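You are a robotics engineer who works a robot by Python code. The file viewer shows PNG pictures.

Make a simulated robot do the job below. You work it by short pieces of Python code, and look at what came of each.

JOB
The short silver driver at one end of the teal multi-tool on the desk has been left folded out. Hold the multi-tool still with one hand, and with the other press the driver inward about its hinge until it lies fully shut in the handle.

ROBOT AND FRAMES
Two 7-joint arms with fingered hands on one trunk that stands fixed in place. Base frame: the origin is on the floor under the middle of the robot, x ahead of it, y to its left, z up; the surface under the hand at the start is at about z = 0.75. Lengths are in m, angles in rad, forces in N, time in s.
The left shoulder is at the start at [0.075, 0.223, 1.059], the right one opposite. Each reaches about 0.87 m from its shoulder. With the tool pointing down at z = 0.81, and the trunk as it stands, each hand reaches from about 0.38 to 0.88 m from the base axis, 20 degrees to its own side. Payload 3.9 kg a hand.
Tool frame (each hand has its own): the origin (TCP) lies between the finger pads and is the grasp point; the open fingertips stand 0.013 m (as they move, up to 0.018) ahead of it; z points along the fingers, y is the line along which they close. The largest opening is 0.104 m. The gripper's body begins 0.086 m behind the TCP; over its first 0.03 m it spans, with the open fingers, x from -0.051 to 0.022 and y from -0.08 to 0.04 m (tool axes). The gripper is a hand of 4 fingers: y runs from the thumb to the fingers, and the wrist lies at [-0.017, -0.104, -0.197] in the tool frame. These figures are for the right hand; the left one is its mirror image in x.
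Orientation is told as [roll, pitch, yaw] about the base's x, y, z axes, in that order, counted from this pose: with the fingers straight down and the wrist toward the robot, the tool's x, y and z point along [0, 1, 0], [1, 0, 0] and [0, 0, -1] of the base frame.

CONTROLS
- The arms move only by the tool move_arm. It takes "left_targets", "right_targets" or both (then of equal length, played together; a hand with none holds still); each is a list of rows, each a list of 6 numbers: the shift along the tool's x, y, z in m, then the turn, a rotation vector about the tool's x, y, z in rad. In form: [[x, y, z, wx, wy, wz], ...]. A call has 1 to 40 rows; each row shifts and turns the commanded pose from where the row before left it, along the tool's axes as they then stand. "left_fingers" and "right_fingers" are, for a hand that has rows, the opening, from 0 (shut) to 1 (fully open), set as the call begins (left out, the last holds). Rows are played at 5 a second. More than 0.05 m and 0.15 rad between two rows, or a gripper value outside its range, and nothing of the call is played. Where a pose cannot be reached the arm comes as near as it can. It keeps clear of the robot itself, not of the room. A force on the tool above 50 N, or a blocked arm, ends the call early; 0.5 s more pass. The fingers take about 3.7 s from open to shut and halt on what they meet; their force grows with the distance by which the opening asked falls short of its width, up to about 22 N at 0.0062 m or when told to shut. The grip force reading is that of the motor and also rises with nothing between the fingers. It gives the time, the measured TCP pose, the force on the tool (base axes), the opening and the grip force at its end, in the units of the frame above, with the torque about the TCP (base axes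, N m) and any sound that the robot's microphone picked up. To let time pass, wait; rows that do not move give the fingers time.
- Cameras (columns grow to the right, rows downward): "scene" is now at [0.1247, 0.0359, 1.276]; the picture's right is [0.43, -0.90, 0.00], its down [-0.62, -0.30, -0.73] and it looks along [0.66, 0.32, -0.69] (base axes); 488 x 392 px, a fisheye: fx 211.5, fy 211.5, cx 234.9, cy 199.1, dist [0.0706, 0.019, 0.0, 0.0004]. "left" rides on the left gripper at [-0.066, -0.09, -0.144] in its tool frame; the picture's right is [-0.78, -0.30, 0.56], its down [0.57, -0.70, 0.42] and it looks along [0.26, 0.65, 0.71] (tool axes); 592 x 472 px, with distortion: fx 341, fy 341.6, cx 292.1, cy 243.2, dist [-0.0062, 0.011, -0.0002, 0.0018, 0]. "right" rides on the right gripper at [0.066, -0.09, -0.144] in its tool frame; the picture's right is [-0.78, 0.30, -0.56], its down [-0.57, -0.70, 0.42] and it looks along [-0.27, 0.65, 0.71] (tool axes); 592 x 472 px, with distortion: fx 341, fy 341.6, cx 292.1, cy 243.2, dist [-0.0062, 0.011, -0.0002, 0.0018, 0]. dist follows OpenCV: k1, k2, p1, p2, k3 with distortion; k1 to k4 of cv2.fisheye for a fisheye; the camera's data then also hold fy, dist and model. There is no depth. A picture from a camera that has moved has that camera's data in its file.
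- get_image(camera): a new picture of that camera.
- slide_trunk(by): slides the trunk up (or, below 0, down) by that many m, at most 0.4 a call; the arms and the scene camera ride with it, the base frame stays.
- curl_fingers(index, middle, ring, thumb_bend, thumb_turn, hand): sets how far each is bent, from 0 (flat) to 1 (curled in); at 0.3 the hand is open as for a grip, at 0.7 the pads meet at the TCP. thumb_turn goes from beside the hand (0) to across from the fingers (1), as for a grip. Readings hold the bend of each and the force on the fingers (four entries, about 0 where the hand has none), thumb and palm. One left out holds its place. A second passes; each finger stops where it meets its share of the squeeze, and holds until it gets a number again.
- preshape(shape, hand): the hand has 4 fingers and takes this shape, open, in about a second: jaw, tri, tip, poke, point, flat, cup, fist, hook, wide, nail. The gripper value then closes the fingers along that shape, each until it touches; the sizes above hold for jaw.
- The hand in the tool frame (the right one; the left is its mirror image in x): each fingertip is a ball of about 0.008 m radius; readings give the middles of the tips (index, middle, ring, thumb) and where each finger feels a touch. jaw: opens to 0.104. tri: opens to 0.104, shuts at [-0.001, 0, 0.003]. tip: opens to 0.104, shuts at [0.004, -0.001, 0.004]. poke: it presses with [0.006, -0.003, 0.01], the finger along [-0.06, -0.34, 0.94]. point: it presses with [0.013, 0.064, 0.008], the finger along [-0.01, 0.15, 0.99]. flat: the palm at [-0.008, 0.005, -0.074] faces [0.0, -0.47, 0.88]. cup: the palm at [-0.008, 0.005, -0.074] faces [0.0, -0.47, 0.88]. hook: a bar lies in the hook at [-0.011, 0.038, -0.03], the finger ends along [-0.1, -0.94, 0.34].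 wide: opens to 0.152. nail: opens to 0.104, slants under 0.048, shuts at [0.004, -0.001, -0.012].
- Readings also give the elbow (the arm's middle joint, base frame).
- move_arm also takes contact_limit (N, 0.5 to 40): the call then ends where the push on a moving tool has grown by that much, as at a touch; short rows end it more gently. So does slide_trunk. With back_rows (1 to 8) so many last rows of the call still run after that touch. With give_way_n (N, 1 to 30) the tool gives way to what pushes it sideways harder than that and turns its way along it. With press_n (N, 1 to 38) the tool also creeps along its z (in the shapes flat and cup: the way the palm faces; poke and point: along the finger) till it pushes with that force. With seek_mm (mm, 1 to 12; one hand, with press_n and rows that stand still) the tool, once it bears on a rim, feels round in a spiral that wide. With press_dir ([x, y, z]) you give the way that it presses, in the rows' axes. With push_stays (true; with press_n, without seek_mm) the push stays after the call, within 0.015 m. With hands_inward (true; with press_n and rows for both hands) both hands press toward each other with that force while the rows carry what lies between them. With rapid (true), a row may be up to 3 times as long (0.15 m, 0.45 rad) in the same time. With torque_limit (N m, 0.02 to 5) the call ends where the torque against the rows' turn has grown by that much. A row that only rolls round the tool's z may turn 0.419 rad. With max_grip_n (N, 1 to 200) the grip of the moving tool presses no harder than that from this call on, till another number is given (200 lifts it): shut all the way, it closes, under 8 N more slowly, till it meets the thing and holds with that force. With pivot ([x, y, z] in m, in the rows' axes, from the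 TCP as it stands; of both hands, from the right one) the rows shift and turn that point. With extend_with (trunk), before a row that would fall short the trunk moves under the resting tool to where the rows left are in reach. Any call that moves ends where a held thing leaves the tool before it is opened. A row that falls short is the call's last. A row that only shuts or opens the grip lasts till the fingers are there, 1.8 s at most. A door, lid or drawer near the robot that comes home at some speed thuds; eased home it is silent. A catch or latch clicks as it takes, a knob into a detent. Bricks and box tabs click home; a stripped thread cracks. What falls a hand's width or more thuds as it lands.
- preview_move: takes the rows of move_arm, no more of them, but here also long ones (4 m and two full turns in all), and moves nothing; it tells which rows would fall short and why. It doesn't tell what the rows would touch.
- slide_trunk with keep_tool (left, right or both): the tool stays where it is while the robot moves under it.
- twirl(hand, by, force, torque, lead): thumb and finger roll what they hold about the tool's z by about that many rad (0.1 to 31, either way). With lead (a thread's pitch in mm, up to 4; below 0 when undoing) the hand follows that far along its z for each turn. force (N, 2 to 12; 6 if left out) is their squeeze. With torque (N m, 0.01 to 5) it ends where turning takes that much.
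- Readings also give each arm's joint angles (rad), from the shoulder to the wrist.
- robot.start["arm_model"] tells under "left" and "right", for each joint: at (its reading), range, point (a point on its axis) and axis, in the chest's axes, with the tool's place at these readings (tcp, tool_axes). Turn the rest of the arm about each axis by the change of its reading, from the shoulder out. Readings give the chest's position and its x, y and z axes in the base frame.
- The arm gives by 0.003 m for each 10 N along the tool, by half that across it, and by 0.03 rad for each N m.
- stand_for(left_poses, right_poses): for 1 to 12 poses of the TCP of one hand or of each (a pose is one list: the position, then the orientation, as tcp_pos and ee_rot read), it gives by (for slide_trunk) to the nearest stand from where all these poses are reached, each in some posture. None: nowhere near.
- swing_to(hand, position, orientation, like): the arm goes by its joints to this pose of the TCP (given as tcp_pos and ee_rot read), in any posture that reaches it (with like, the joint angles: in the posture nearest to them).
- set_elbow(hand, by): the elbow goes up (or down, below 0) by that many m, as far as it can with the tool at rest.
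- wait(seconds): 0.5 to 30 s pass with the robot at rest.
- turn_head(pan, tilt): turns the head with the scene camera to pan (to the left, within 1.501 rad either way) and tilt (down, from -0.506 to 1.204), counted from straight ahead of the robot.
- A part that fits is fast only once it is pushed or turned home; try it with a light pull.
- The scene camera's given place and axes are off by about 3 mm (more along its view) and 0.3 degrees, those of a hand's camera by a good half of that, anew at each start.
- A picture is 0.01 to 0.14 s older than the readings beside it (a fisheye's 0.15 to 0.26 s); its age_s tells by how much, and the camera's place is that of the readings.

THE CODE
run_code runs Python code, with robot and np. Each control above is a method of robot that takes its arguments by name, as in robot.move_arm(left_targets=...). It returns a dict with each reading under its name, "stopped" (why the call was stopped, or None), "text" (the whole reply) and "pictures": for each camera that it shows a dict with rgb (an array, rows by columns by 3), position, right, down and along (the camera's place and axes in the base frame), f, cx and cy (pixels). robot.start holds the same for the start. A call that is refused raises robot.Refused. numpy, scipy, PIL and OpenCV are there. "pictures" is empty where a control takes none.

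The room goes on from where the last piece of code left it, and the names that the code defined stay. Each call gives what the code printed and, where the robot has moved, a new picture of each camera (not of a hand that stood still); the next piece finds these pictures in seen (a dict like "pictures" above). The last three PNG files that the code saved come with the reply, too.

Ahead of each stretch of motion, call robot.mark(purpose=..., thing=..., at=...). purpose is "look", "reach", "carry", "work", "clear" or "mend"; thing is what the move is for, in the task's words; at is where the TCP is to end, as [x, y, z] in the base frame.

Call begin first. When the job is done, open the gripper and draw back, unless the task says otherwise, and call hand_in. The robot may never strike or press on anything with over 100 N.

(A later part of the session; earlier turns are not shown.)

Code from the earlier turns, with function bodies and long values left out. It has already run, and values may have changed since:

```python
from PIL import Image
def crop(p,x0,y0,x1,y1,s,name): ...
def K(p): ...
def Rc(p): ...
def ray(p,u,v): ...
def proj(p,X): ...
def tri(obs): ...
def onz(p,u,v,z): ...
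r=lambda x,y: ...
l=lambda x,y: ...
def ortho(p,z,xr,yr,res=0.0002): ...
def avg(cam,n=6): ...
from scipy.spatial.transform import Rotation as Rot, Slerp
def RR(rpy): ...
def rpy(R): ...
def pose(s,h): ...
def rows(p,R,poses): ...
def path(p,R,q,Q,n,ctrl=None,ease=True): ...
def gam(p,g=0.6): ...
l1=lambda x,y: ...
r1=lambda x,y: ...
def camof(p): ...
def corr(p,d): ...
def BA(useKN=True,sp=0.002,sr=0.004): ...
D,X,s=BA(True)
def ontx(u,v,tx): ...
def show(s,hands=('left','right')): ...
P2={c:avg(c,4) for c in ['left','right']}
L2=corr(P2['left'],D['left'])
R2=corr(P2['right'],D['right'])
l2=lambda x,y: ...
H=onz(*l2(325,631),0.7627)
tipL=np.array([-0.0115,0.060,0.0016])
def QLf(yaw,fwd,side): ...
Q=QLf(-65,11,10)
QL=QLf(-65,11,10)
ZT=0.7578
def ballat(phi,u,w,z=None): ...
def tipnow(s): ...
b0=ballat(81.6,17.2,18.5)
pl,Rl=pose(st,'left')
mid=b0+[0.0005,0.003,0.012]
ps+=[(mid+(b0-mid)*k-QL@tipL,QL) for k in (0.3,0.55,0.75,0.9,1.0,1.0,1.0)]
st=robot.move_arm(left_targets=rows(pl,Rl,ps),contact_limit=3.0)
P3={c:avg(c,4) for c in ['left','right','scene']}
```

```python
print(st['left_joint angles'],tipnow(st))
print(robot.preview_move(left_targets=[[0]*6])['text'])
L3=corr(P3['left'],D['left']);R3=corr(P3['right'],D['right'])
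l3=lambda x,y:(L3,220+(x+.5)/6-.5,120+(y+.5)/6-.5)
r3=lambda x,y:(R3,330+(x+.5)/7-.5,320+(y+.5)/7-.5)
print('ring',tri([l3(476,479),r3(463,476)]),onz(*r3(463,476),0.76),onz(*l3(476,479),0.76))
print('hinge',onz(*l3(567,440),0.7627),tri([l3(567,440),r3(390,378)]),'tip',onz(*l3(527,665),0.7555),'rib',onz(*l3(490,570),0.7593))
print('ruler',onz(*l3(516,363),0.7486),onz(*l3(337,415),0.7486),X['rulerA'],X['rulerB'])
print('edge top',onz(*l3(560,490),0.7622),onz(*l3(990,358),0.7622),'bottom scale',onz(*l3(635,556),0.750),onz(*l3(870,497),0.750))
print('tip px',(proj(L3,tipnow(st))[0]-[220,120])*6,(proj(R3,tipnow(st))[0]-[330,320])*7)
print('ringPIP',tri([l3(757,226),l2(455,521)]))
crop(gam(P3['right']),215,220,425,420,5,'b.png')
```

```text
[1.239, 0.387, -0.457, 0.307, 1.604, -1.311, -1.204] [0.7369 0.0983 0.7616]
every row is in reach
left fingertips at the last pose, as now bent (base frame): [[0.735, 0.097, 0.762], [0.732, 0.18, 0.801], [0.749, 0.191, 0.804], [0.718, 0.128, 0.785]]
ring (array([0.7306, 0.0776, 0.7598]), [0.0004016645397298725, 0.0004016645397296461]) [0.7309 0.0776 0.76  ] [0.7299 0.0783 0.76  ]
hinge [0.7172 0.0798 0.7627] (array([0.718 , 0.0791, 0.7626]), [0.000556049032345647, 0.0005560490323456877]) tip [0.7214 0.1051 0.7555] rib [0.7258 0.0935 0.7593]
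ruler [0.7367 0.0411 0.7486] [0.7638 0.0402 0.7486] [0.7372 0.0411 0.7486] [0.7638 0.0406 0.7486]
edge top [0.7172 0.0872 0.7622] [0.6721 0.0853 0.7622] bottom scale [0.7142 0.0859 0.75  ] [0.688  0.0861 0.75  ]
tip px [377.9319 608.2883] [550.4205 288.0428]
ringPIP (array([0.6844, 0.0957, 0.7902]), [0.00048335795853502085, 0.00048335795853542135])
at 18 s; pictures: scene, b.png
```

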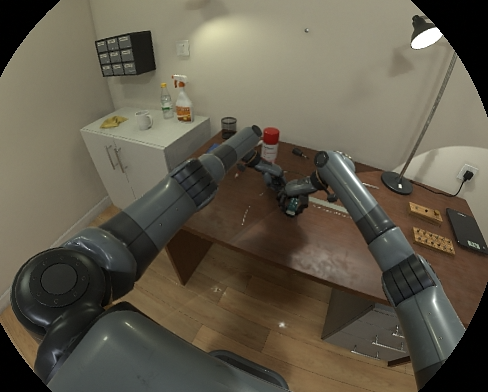

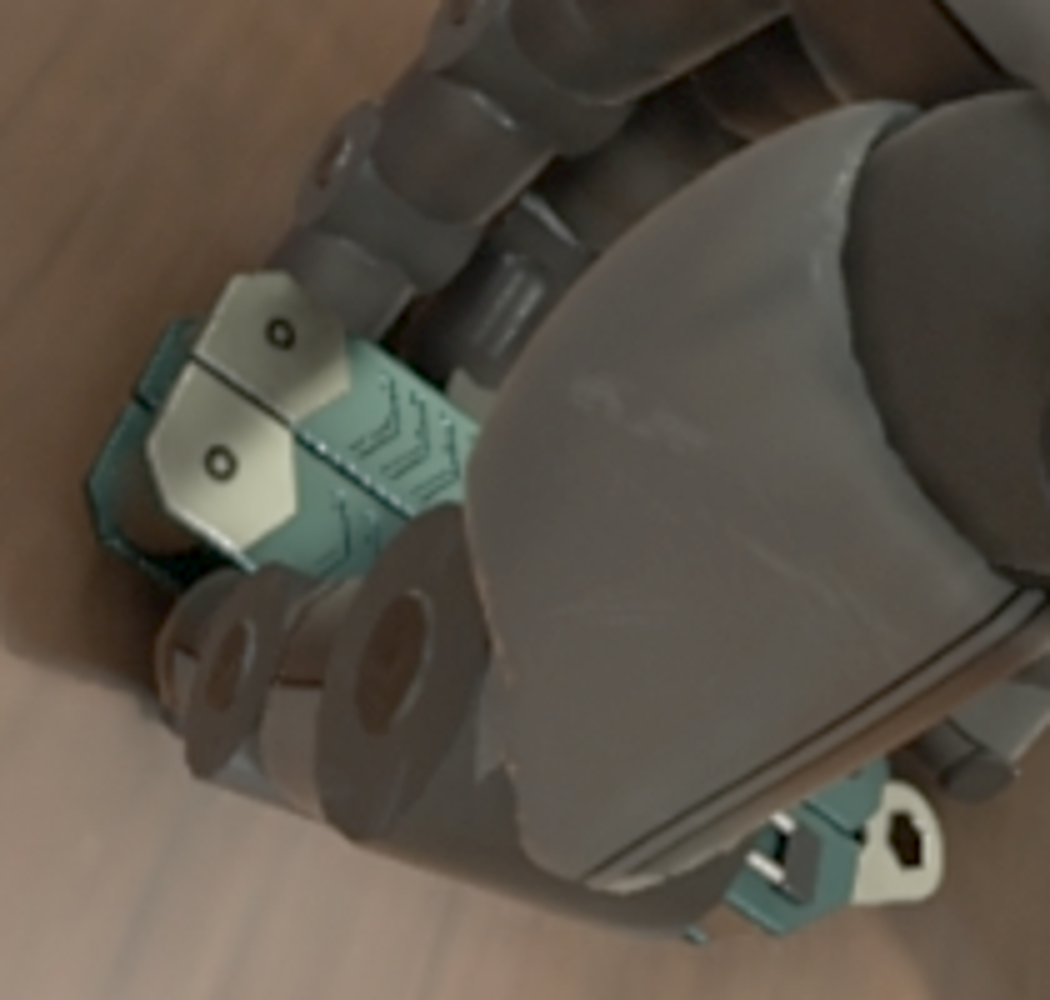

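```python
H=np.array([0.7175,0.0795,0.7627]);ZT=0.758
pl,Rl=pose(st,'left')
t0=tipnow(st);b1=ballat(80.5,16.5,16.5)
wp=[(t0+(b1-t0)*k,10-4*k) for k in (0.25,0.5,0.75,1.0)]
def uu(phi): return 16.5-4.0*(phi-80)/101
for phi in np.linspace(81,132,13): wp.append((ballat(phi,uu(phi),14.5),6+3*(phi-81)/51))
ps=[(t-QLf(-65,11,sd)@tipL,QLf(-65,11,sd)) for t,sd in wp]
rw=rows(pl,Rl,ps)+[[0]*6]*2
pv=robot.preview_move(left_targets=rw)['text'];print(pv,wp[-1])
if pv.startswith('every'):
    robot.mark(purpose='work',thing='silver driver',at=ps[-1][0].tolist())
    st=robot.move_arm(left_targets=rw,contact_limit=8.0)
    show(st);print(tipnow(st))
    def look():
        global PC,LC,RC
        PC={c:avg(c,4) for c in ['left','right']}
        LC=corr(PC['left'],D['left']);RC=corr(PC['right'],D['right'])
        crop(gam(PC['left']),200,110,400,280,6,'a.png')
        crop(gam(PC['right']),215,220,445,430,5,'b.png')
        Image.fromarray(np.hstack([ortho(gam(LC),0.7627,(0.61,0.75),(0.04,0.13)),ortho(gam(LC),0.756,(0.61,0.75),(0.04,0.13)),ortho(gam(RC),0.7627,(0.61,0.75),(0.04,0.13))])).save('c.png')
    look()
```

```text
every row is in reach
left fingertips at the last pose, as now bent (base frame): [[0.717, 0.099, 0.759], [0.713, 0.181, 0.797], [0.73, 0.193, 0.801], [0.7, 0.129, 0.781]] (array([0.7186, 0.0999, 0.758 ]), np.float64(9.0))
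t 22.0 stopped stopped in row 19 (left hand): the force on the tool changed by as much as was asked; the commanded pose now lies on the row's line, as far along as the tool got
left [0.7057 0.1551 0.7549] [-0.153, -0.219, -1.115] F [0.0, -0.1, 4.3] T [-0.26, -0.09, 0.01] w 0.0958 ff [4.8, 0.0, 0.0, 0.0, 0.0, 0.0]
[[0.7193 0.0998 0.7668]]
right [0.6414 0.0727 0.7627] [-0.003, -0.001, 1.624] F [-0.8, 0.0, 0.4] T [-0.11, -0.05, -0.03] w 0.0251 ff [12.4, 10.5, 0.1, 0.0, 21.6, 0.0]
[[0.6331 0.0898 0.7589]
 [0.6511 0.0973 0.7587]
 [0.6426 0.0514 0.7595]]
  | left_mean force: [5.63, -0.96, 5.32]
  | left_grip_force: 0.1
  | left_touch: [[-0.0114, 0.0623, 0.0084], -, -, -]
  | right_mean force: [-3.89, -0.41, 0.05]
  | right_grip_force: 21.6
  | right_touch: [[0.0075, 0.013, 0.0019], [-0.0113, 0.0188, 0.0023], -, [-0.0002, -0.016, 0.0022]]
  | stopped in row 19 (left hand): the force on the tool changed by as much as was asked; the commanded pose now lies on the row's line, as far along as the tool got
[0.721  0.0974 0.7681]
at 22 s; pictures: scene, left, a.png, b.png, c.png
```

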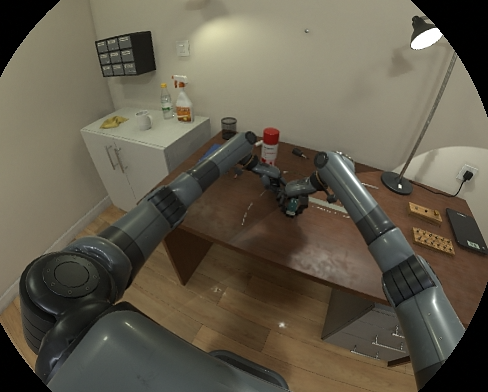

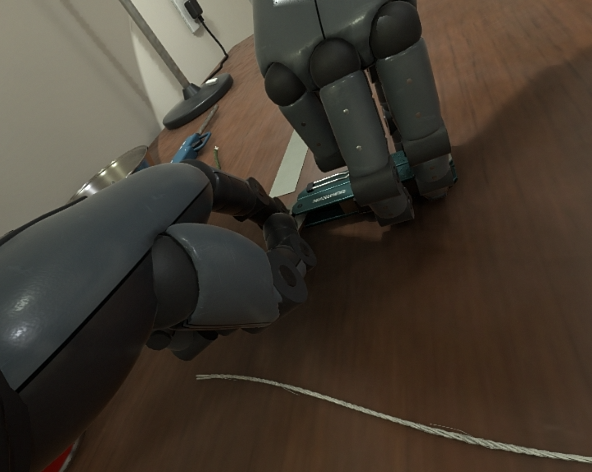

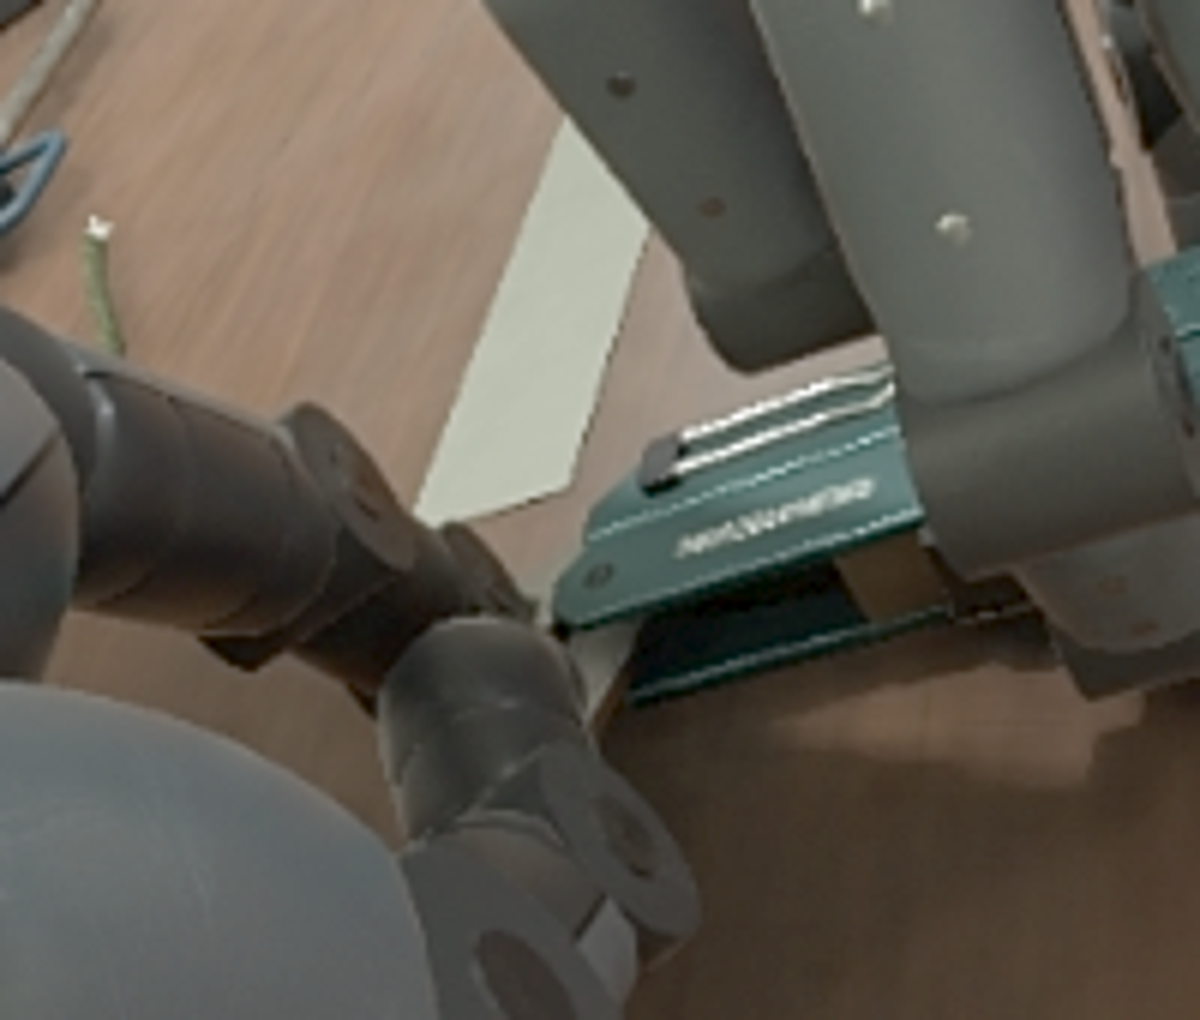

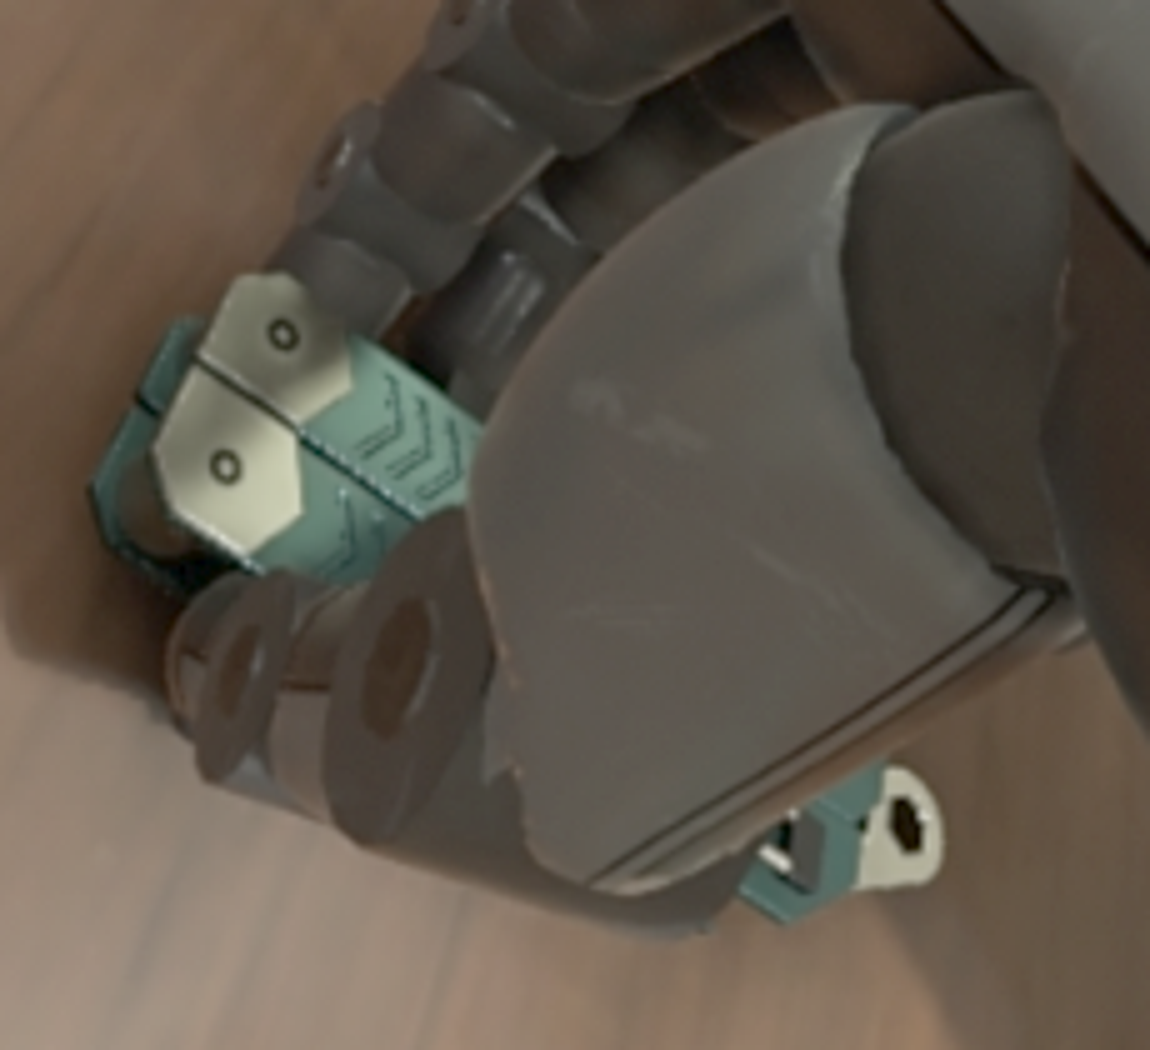

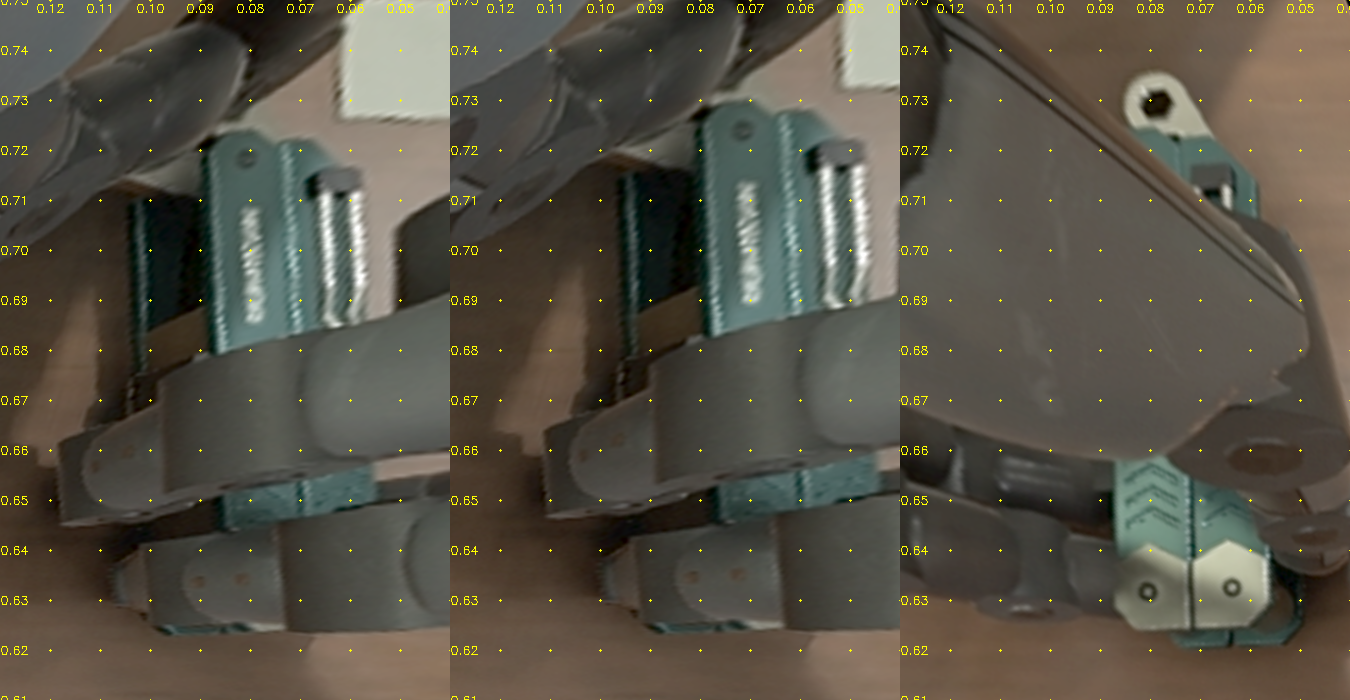

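```python
stp=st
print(stp['text'])
st=robot.wait(seconds=0.5);print(st['text']);show(st);print(tipnow(st))
print(robot.preview_move(left_targets=[[0]*6],right_targets=[[0]*6])['text'])
print(rpy(QLf(-65,11,9)),ps[-1][0])
look()
```

```text
t: 22.0
left_tcp_pos: [0.7057, 0.1551, 0.7549]
left_ee_rot: [-0.153, -0.219, -1.115]
left_wrist_force: [0.0, -0.1, 4.3]
left_mean force: [5.63, -0.96, 5.32]
left_torque: [-0.26, -0.09, 0.01]
left_width: 0.0958
left_grip_force: 0.1
left_shape: point
left_bend: [0.33, 1.0, 1.0, 0.99, 0.87]
left_finger forces: [4.8, 0.0, 0.0, 0.0, 0.0, 0.0]
left_fingertips: [[-0.0119, 0.0569, 0.0023], [0.0108, -0.0066, -0.0555], [0.0305, -0.0101, -0.0623], [-0.019, 0.0305, -0.0268]]
left_touch: [[-0.0114, 0.0623, 0.0084], -, -, -]
left_joint angles: [0.953, 0.531, -0.436, 0.874, 1.569, -1.265, -0.955]
left_elbow: [0.3327, 0.3114, 0.9449]
right_tcp_pos: [0.6414, 0.0727, 0.7627]
right_ee_rot: [-0.003, -0.001, 1.624]
right_wrist_force: [-0.8, 0.0, 0.4]
right_mean force: [-3.89, -0.41, 0.05]
right_torque: [-0.11, -0.05, -0.03]
right_width: 0.0251
right_grip_force: 21.6
right_shape: tri
right_bend: [0.63, 0.58, 1.0, 0.6, 1.0]
right_finger forces: [12.4, 10.5, 0.1, 0.0, 21.6, 0.0]
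right_fingertips: [[0.0074, 0.0175, 0.0038], [-0.011, 0.024, 0.0041], [-0.0308, -0.0045, -0.0641], [-0.0001, -0.0213, 0.0032]]
right_touch: [[0.0075, 0.013, 0.0019], [-0.0113, 0.0188, 0.0023], -, [-0.0002, -0.016, 0.0022]]
right_joint angles: [1.136, 0.209, -0.731, 0.955, 1.396, -1.3, -0.922]
right_elbow: [0.3575, -0.2062, 0.9594]
left joints allow a turn about the tool's z of: [0.175, -2.443]
trunk travel left (down, up): [-0.511, 0.429]
chest position: [0.0001, 0.0008, 1.0578]
chest axes: [[1.0, 0.0001, 0.0006], [-0.0001, 1.0, 0.0001], [-0.0006, -0.0001, 1.0]]
head pan, tilt: [0.449, 0.756]
stopped in row 19 (left hand): the force on the tool changed by as much as was asked; the commanded pose now lies on the row's line, as far along as the tool got
t: 22.5
left_tcp_pos: [0.7066, 0.156, 0.7534]
left_ee_rot: [-0.152, -0.215, -1.118]
left_wrist_force: [-1.5, 1.5, 4.8]
left_mean force: [0.01, 0.56, 4.81]
left_torque: [-0.25, -0.08, -0.02]
left_width: 0.0958
left_grip_force: 0.1
left_shape: point
left_bend: [0.33, 1.0, 1.0, 0.99, 0.87]
left_finger forces: [4.4, 0.0, 0.1, 0.0, 0.1, 0.1]
left_fingertips: [[-0.0119, 0.0575, 0.0008], [0.0108, -0.0066, -0.0555], [0.0305, -0.0101, -0.0623], [-0.019, 0.0305, -0.0268]]
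left_touch: [[-0.0118, 0.0632, 0.0072], -, -, -]
left_joint angles: [0.955, 0.531, -0.436, 0.873, 1.569, -1.265, -0.955]
left_elbow: [0.3327, 0.3114, 0.9449]
right_tcp_pos: [0.6415, 0.0728, 0.7627]
right_ee_rot: [-0.002, -0.001, 1.623]
right_wrist_force: [-0.6, -0.9, -0.4]
right_mean force: [-1.1, -0.82, 0.48]
right_torque: [0.0, -0.05, -0.1]
right_width: 0.0251
right_grip_force: 22.2
right_shape: tri
right_bend: [0.63, 0.58, 1.0, 0.6, 1.0]
right_finger forces: [12.9, 10.2, 0.0, 0.0, 21.8, 0.0]
right_fingertips: [[0.0074, 0.0175, 0.0038], [-0.011, 0.024, 0.0041], [-0.0308, -0.0045, -0.0641], [-0.0001, -0.0213, 0.0032]]
right_touch: [[0.008, 0.0133, 0.002], [-0.0107, 0.0192, 0.0026], -, [0.0, -0.0162, 0.0016]]
right_joint angles: [1.136, 0.211, -0.731, 0.955, 1.396, -1.299, -0.92]
right_elbow: [0.3605, -0.2056, 0.9617]
trunk travel left (down, up): [-0.511, 0.429]
chest position: [0.0003, 0.0009, 1.0578]
chest axes: [[1.0, 0.0002, 0.0005], [-0.0002, 1.0, 0.0], [-0.0005, 0.0, 1.0]]
head pan, tilt: [0.449, 0.756]
t 22.5 stopped None
left [0.7066 0.156  0.7534] [-0.152, -0.215, -1.118] F [-1.5, 1.5, 4.8] T [-0.25, -0.08, -0.02] w 0.0958 ff [4.4, 0.0, 0.1, 0.0, 0.1, 0.1]
[[0.7204 0.1005 0.7667]]
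right [0.6415 0.0728 0.7627] [-0.002, -0.001, 1.623] F [-0.6, -0.9, -0.4] T [0.0, -0.05, -0.1] w 0.0251 ff [12.9, 10.2, 0.0, 0.0, 21.8, 0.0]
[[0.6332 0.0899 0.7589]
 [0.6512 0.0973 0.7586]
 [0.6427 0.0515 0.7595]]
  | left_mean force: [0.01, 0.56, 4.81]
  | left_grip_force: 0.1
  | left_touch: [[-0.0118, 0.0632, 0.0072], -, -, -]
  | right_mean force: [-1.1, -0.82, 0.48]
  | right_grip_force: 22.2
  | right_touch: [[0.008, 0.0133, 0.002], [-0.0107, 0.0192, 0.0026], -, [0.0, -0.0162, 0.0016]]
[0.7218 0.0982 0.7664]
every row is in reach
left fingertips at the last pose, as now bent (base frame): [[0.72, 0.1, 0.764], [0.716, 0.18, 0.801], [0.732, 0.192, 0.804], [0.703, 0.128, 0.785]]
right fingertips at the last pose, as now bent (base frame): [[0.634, 0.089, 0.759], [0.653, 0.097, 0.76], [0.673, 0.07, 0.827], [0.644, 0.052, 0.76]]
[-0.1571 -0.192  -1.1345] [0.7043 0.1582 0.7463]
at 23 s; pictures: scene, a.png, b.png, c.png
```

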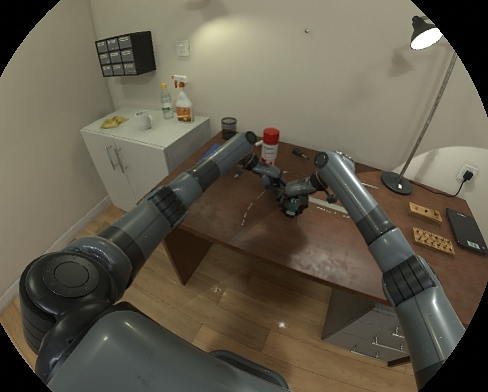

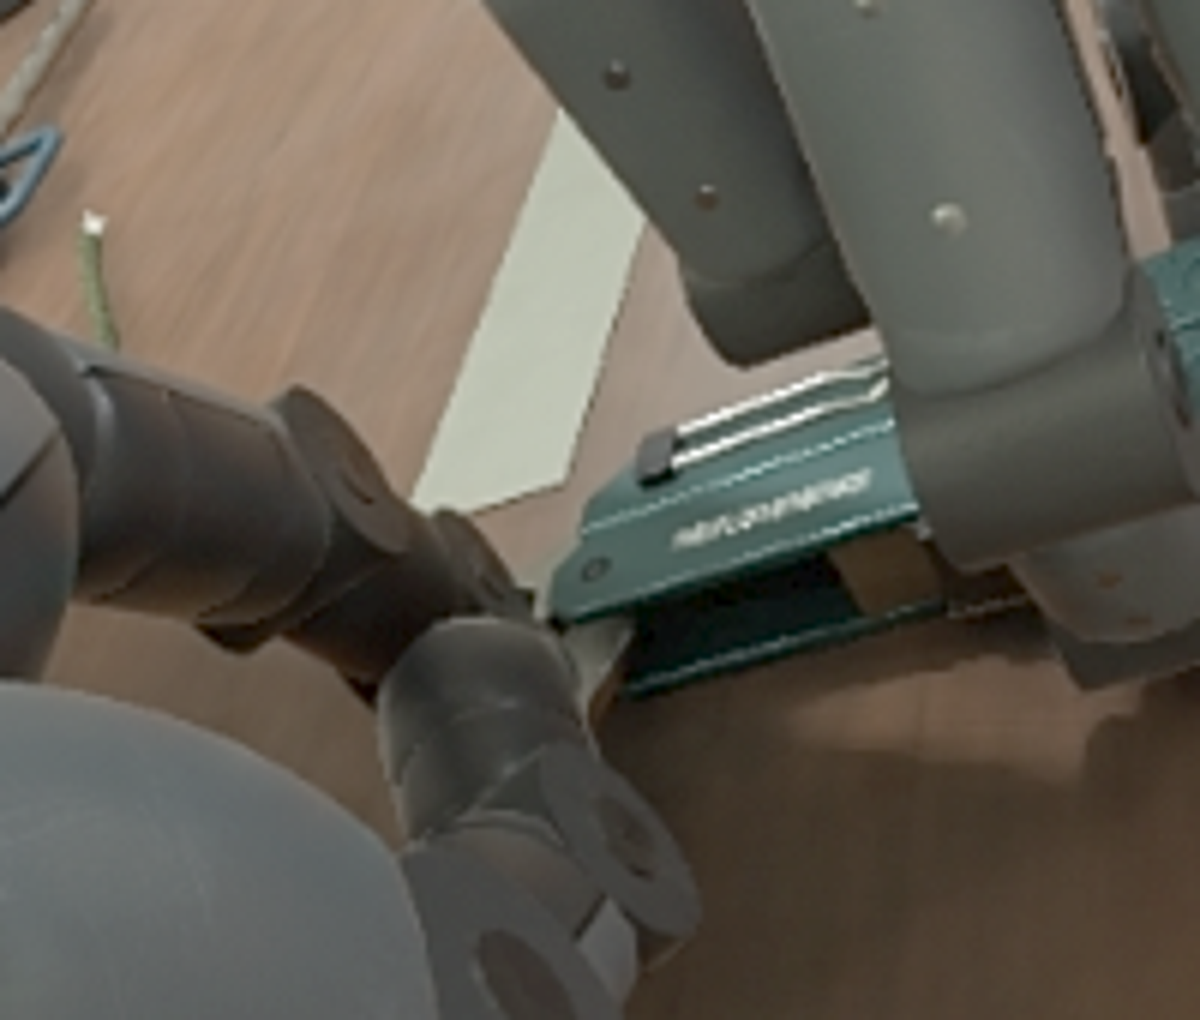

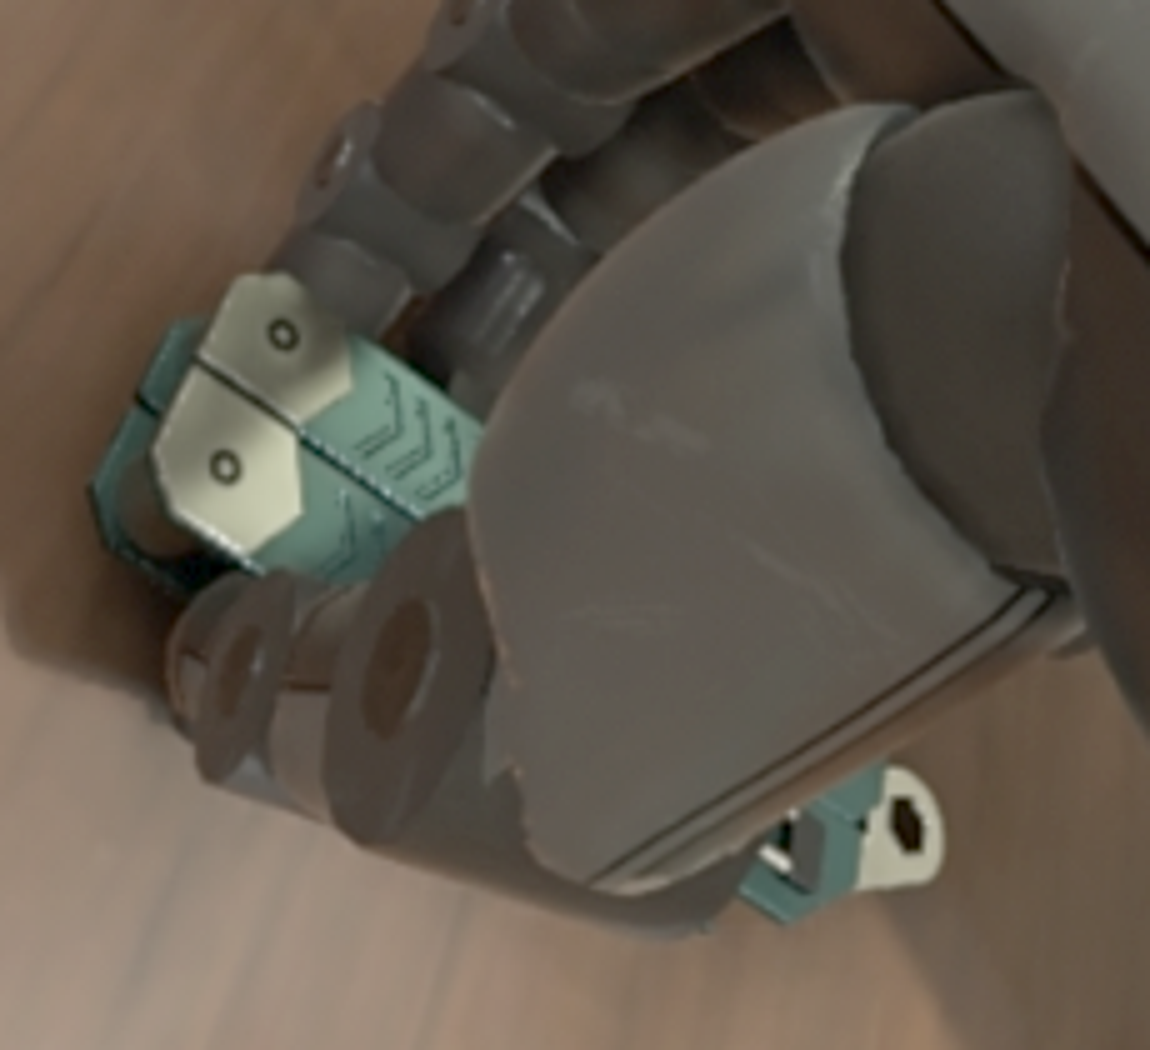

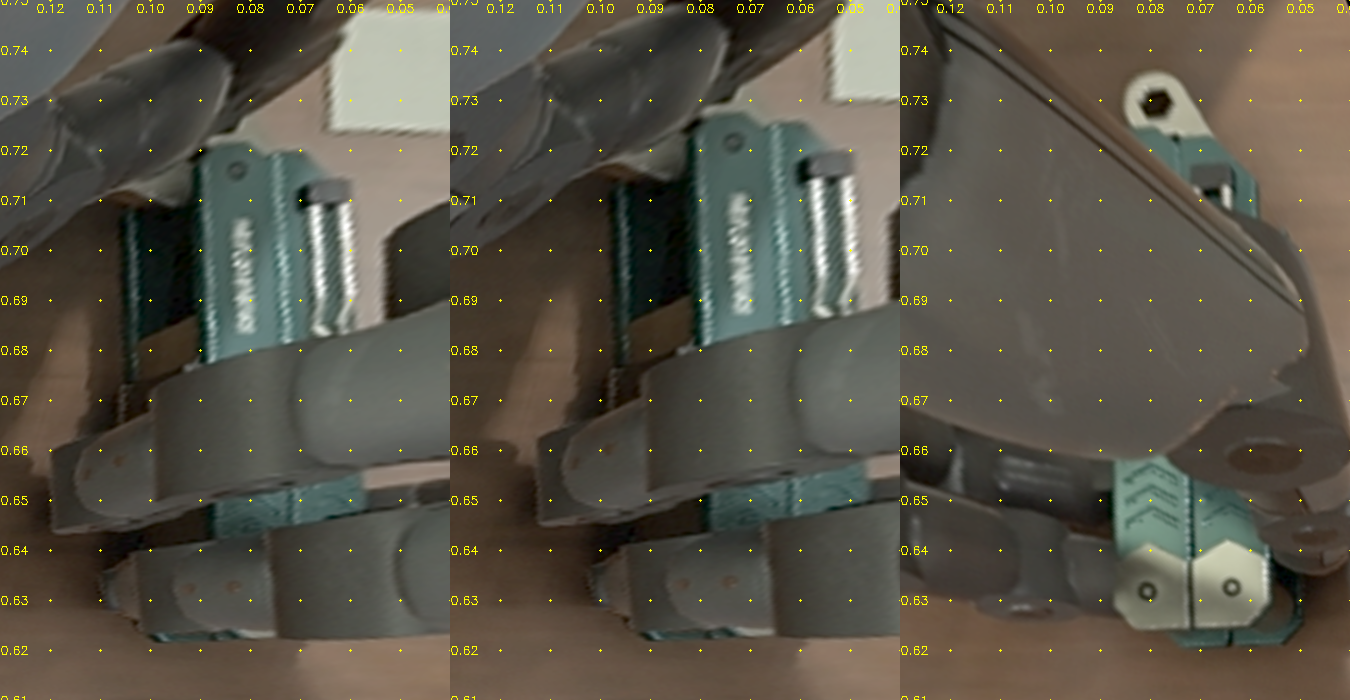

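```python
pl,Rl=pose(st,'left');print('touch',pl+Rl@np.array([-0.0118,0.0632,0.0072]))
lc=lambda x,y:(LC,200+(x+.5)/6-.5,110+(y+.5)/6-.5)
rc=lambda x,y:(RC,215+(x+.5)/5-.5,220+(y+.5)/5-.5)
print('hinge',onz(*lc(595,568),0.7627),'ruler',onz(*lc(566,482),0.7486),'ring',onz(*rc(906,825),0.76))
a,b=onz(*lc(632,628),0.758),onz(*lc(588,700),0.758);print(a,b,np.degrees(np.arctan2(*(b-a)[[1,0]])))
a,b=onz(*l3(597,508),0.758),onz(*l3(562,578),0.758);print(a,b,np.degrees(np.arctan2(*(b-a)[[1,0]])))
sh=np.array([0.09,0.22,1.068]);W=np.array([0.017,-0.104,-0.197])-tipL
print('stretched at',np.linalg.norm(np.array([0.7369,0.0983,0.7616])+RR([-0.174,-0.191,-1.132])@W-sh))
for y,f,s_ in [(-65,11,6),(-65,11,10),(-55,5,8),(-55,0,6),(-55,0,10),(-58,0,8),(-58,4,8),(-50,0,12),(-50,4,12),(-60,0,6)]:
    Q=QLf(y,f,s_);t=np.array([0.736,0.094,0.7555])
    print(y,f,s_,round(np.linalg.norm(t+Q@W-sh),4),Q@[0.01,0.15,0.99],'thumbIP',t+Q@(np.array([-0.026,0.0075,-0.029])-tipL),'MP',t+Q@(np.array([-0.024,-0.018,-0.052])-tipL))
```

```text
touch [0.7226 0.0939 0.7617]
hinge [0.716  0.0824 0.7627] ruler [0.7366 0.0425 0.7486] ring [0.7319 0.0805 0.76  ]
[0.7126 0.0885 0.758 ] [0.7161 0.0985 0.758 ] 70.8650118063305
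[0.715  0.0864 0.758 ] [0.7176 0.0961 0.758 ] 74.67031143555975
stretched at 0.6430511265293356
-65 11 6 0.6301 [ 0.0569 -0.3434 -0.9389] thumbIP [0.7015 0.1415 0.7768] MP [0.693  0.17   0.7942]
-65 11 10 0.6437 [-0.0059 -0.3708 -0.9301] thumbIP [0.7035 0.1426 0.7775] MP [0.6965 0.1716 0.7946]
-55 5 8 0.606 [ 0.03   -0.2658 -0.9649] thumbIP [0.6961 0.1334 0.7831] MP [0.6847 0.1587 0.8033]
-55 0 6 0.6049 [ 0.0094 -0.1765 -0.9856] thumbIP [0.6967 0.1306 0.7874] MP [0.6857 0.154  0.8101]
-55 0 10 0.6169 [-0.0467 -0.2158 -0.9767] thumbIP [0.6985 0.1319 0.7882] MP [0.6888 0.1562 0.8105]
-58 0 8 0.6197 [-0.029  -0.195  -0.9818] thumbIP [0.6996 0.1332 0.7878] MP [0.6905 0.1575 0.8103]
-58 4 8 0.6162 [ 0.0071 -0.2527 -0.9689] thumbIP [0.6985 0.135  0.7841] MP [0.6886 0.1606 0.8047]
-50 0 12 0.608 [-0.0538 -0.2409 -0.9704] thumbIP [0.6963 0.1292 0.7884] MP [0.685  0.1531 0.8105]
-50 4 12 0.6034 [-0.0105 -0.2925 -0.9576] thumbIP [0.6949 0.1309 0.7847] MP [0.6827 0.1559 0.805 ]
-60 0 6 0.6192 [-0.006  -0.1767 -0.9856] thumbIP [0.7    0.1339 0.7874] MP [0.6911 0.1581 0.8101]
at 23 s; pictures: none, as the robot has not moved
```

```python
H=np.array([0.7172,0.0815,0.7627])
QA=QLf(-55,0,11);bA=ballat(81,16,18.5,0.762)
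robot.mark(purpose='mend',thing='silver driver',at=(ballat(81,16,18.5,0.756)-QA@tipL).tolist())
pl,Rl=pose(st,'left');t0=tipnow(st)
sl=Slerp([0,1],Rot.from_matrix([Rl,QA]))
pts=[t0+[0.0005,0,0.003],t0+[0.003,0,0.006],t0+[0.008,-0.001,0.007],t0+[0.013,-0.002,0.007],bA+[0,0.001,0.009],bA+[0,0,0.005]]
ps=[(t-sl(k).as_matrix()@tipL,sl(k).as_matrix()) for t,k in zip(pts,[0.05,0.25,0.5,0.75,0.92,1])]
st=robot.move_arm(left_targets=rows(pl,Rl,ps))
show(st);print(tipnow(st),pts[-1],rpy(QA))
look()
```

```text
t 24.2 stopped None
left [0.7121 0.1503 0.7645] [-0.191, 0.01, -0.961] F [0.1, -0.4, 0.5] T [0.0, 0.04, 0.02] w 0.0958 ff [0.0, 0.0, 0.0, 0.1, 0.0, 0.0]
[[0.7371 0.0912 0.7658]]
right [0.6429 0.0737 0.7627] [-0.002, -0.002, 1.626] F [0.0, 0.1, 0.7] T [0.02, -0.05, 0.02] w 0.0251 ff [13.2, 10.8, 0.1, 0.1, 21.7, 0.0]
[[0.6346 0.0908 0.7589]
 [0.6526 0.0983 0.7587]
 [0.6443 0.0515 0.7595]]
  | left_grip_force: 0.1
  | right_grip_force: 22.1
  | right_touch: [[0.008, 0.0136, 0.0025], [-0.0105, 0.0198, 0.0036], -, [0.0002, -0.0155, 0.0017]]
[0.737  0.0945 0.7645] [0.738  0.0944 0.767 ] [-0.192   0.     -0.9599]
at 24 s; pictures: scene, left, a.png, b.png, c.png
```

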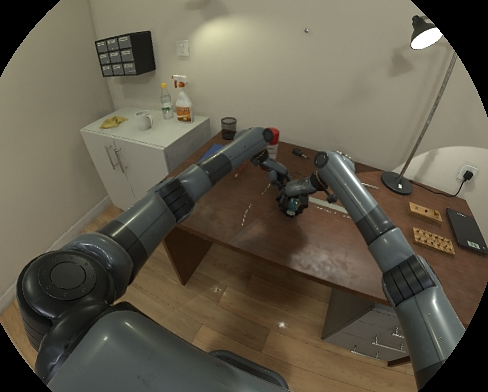

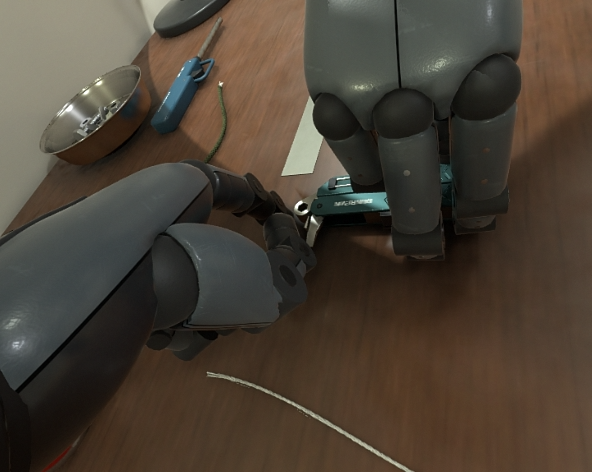

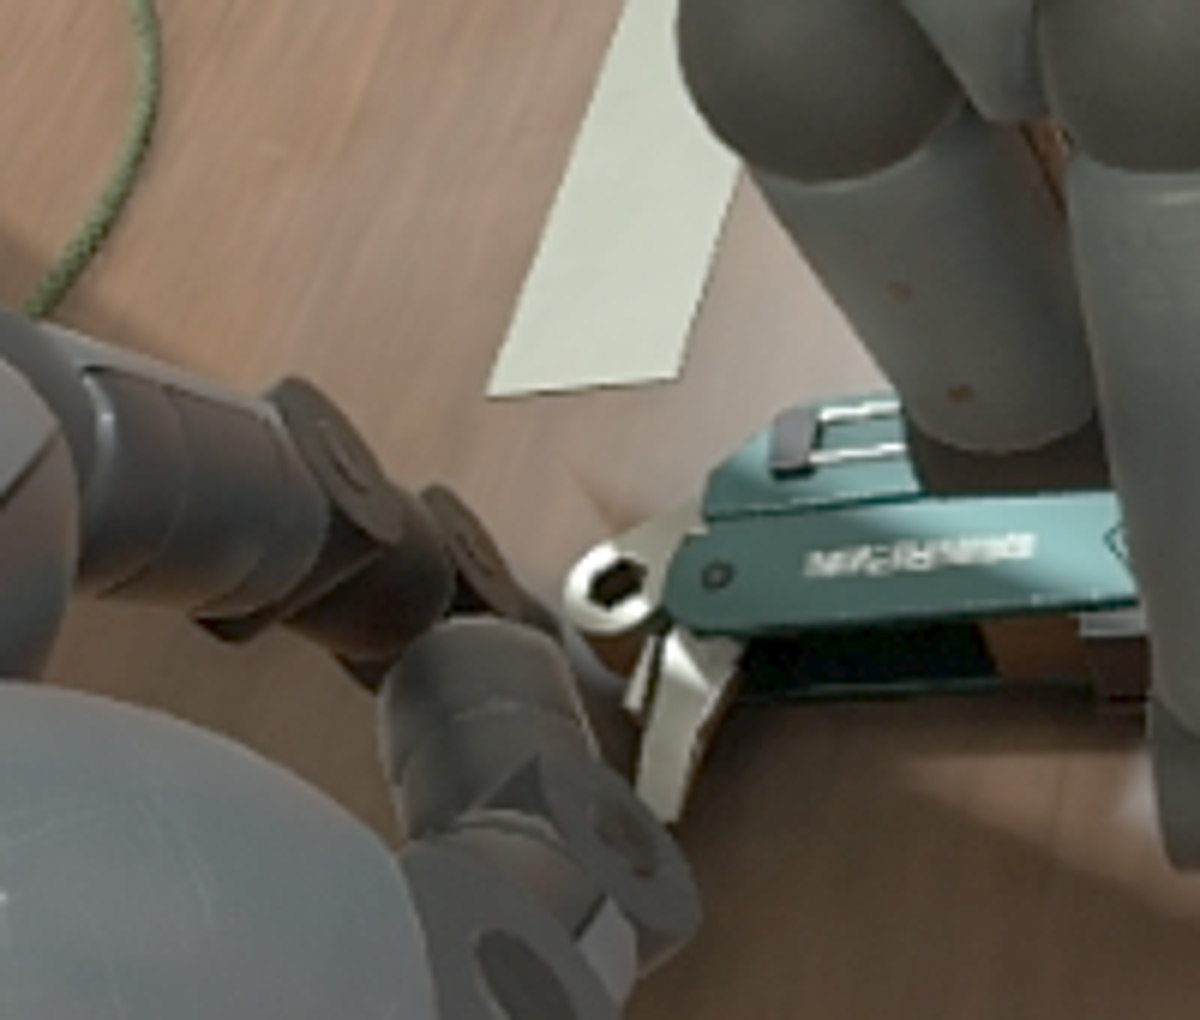

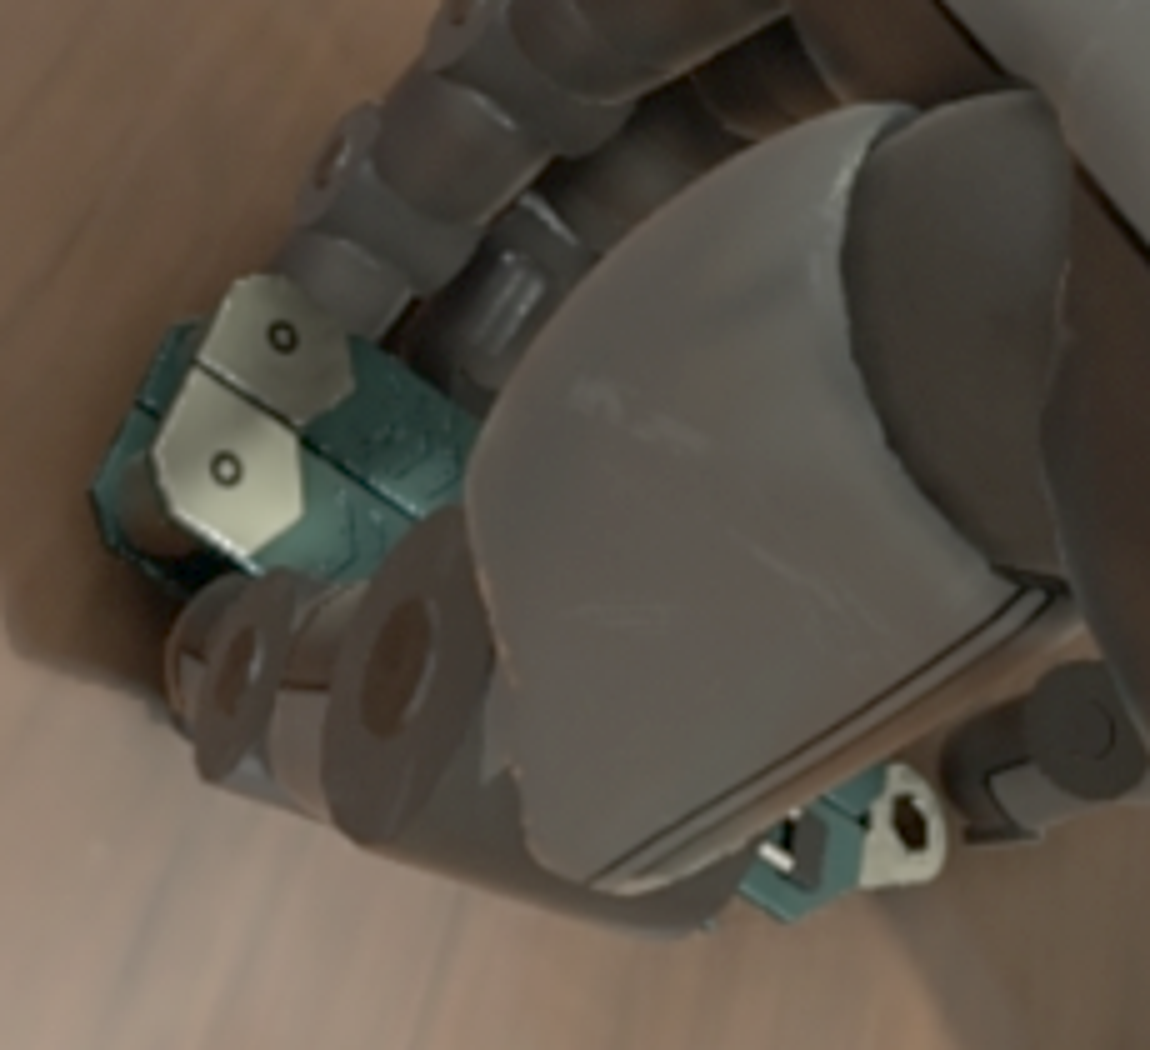

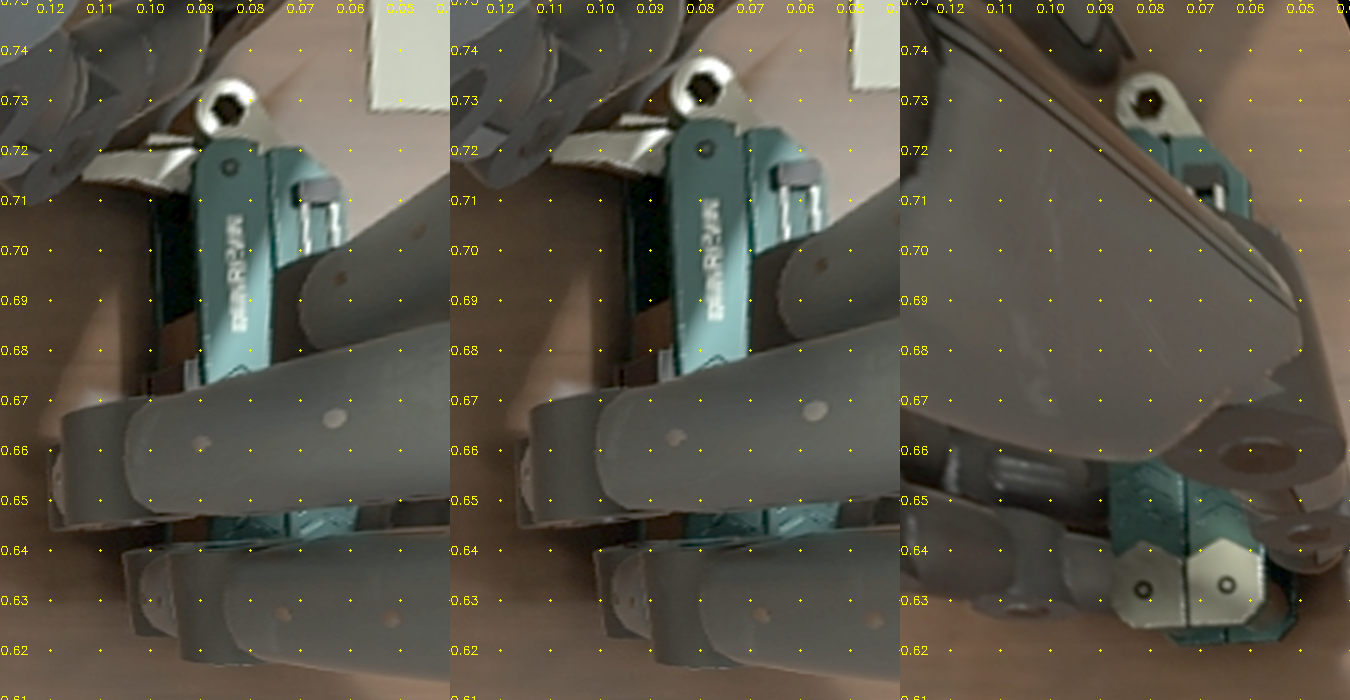

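```python
print(st['left_fingertips'][0],st['left_bend'])
pl,Rl=pose(st,'left');T=pl+Rl@np.array(st['left_fingertips'][0])
print((proj(RC,T)[0]-[215,220])*5,(proj(LC,T)[0]-[200,110])*6)
print('hinge',onz(*lc(715,575),0.7627),'ring',tri([lc(615,582),rc(910,824)]),'ruler',onz(*lc(679,376),0.7486))
print('tip',onz(*lc(660,822),0.7555),'rib',onz(*lc(624,707),0.7593))
Xd,e=tri([lc(472,545),rc(1085,728)]);print('DIP',Xd,Rl.T@(Xd-pl),e)
Xd,e=tri([lc(622,692),rc(965,836)]);print('nail',Xd,Rl.T@(Xd-pl),e)
print(robot.preview_move(left_targets=[[0]*6])['text'])
crop(gam(PC['right'],0.5),375,330,465,410,12,'b.png')
```

```text
[-0.0135, 0.0627, 0.0006] [0.3, 1.0, 1.0, 0.99, 0.87]
[983.225  767.7416] [511.5202 618.2148]
hinge [0.7168 0.084  0.7627] ring (array([0.7307, 0.0819, 0.7602]), [0.0008008524919656047, 0.0008008524919658277]) ruler [0.7365 0.0422 0.7486]
tip [0.7196 0.1095 0.7555] rib [0.7251 0.098  0.7593]
DIP [0.7345 0.0929 0.7813] [-0.0175  0.0598 -0.0143] [0.0005355252300478621, 0.000535525230047895]
nail [0.7366 0.0881 0.7548] [-0.0135  0.0651  0.0119] [0.007312038867577529, 0.007312038867577673]
every row is in reach
left fingertips at the last pose, as now bent (base frame): [[0.738, 0.091, 0.766], [0.726, 0.168, 0.816], [0.741, 0.181, 0.819], [0.719, 0.117, 0.793]]
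at 24 s; pictures: scene, b.png
```

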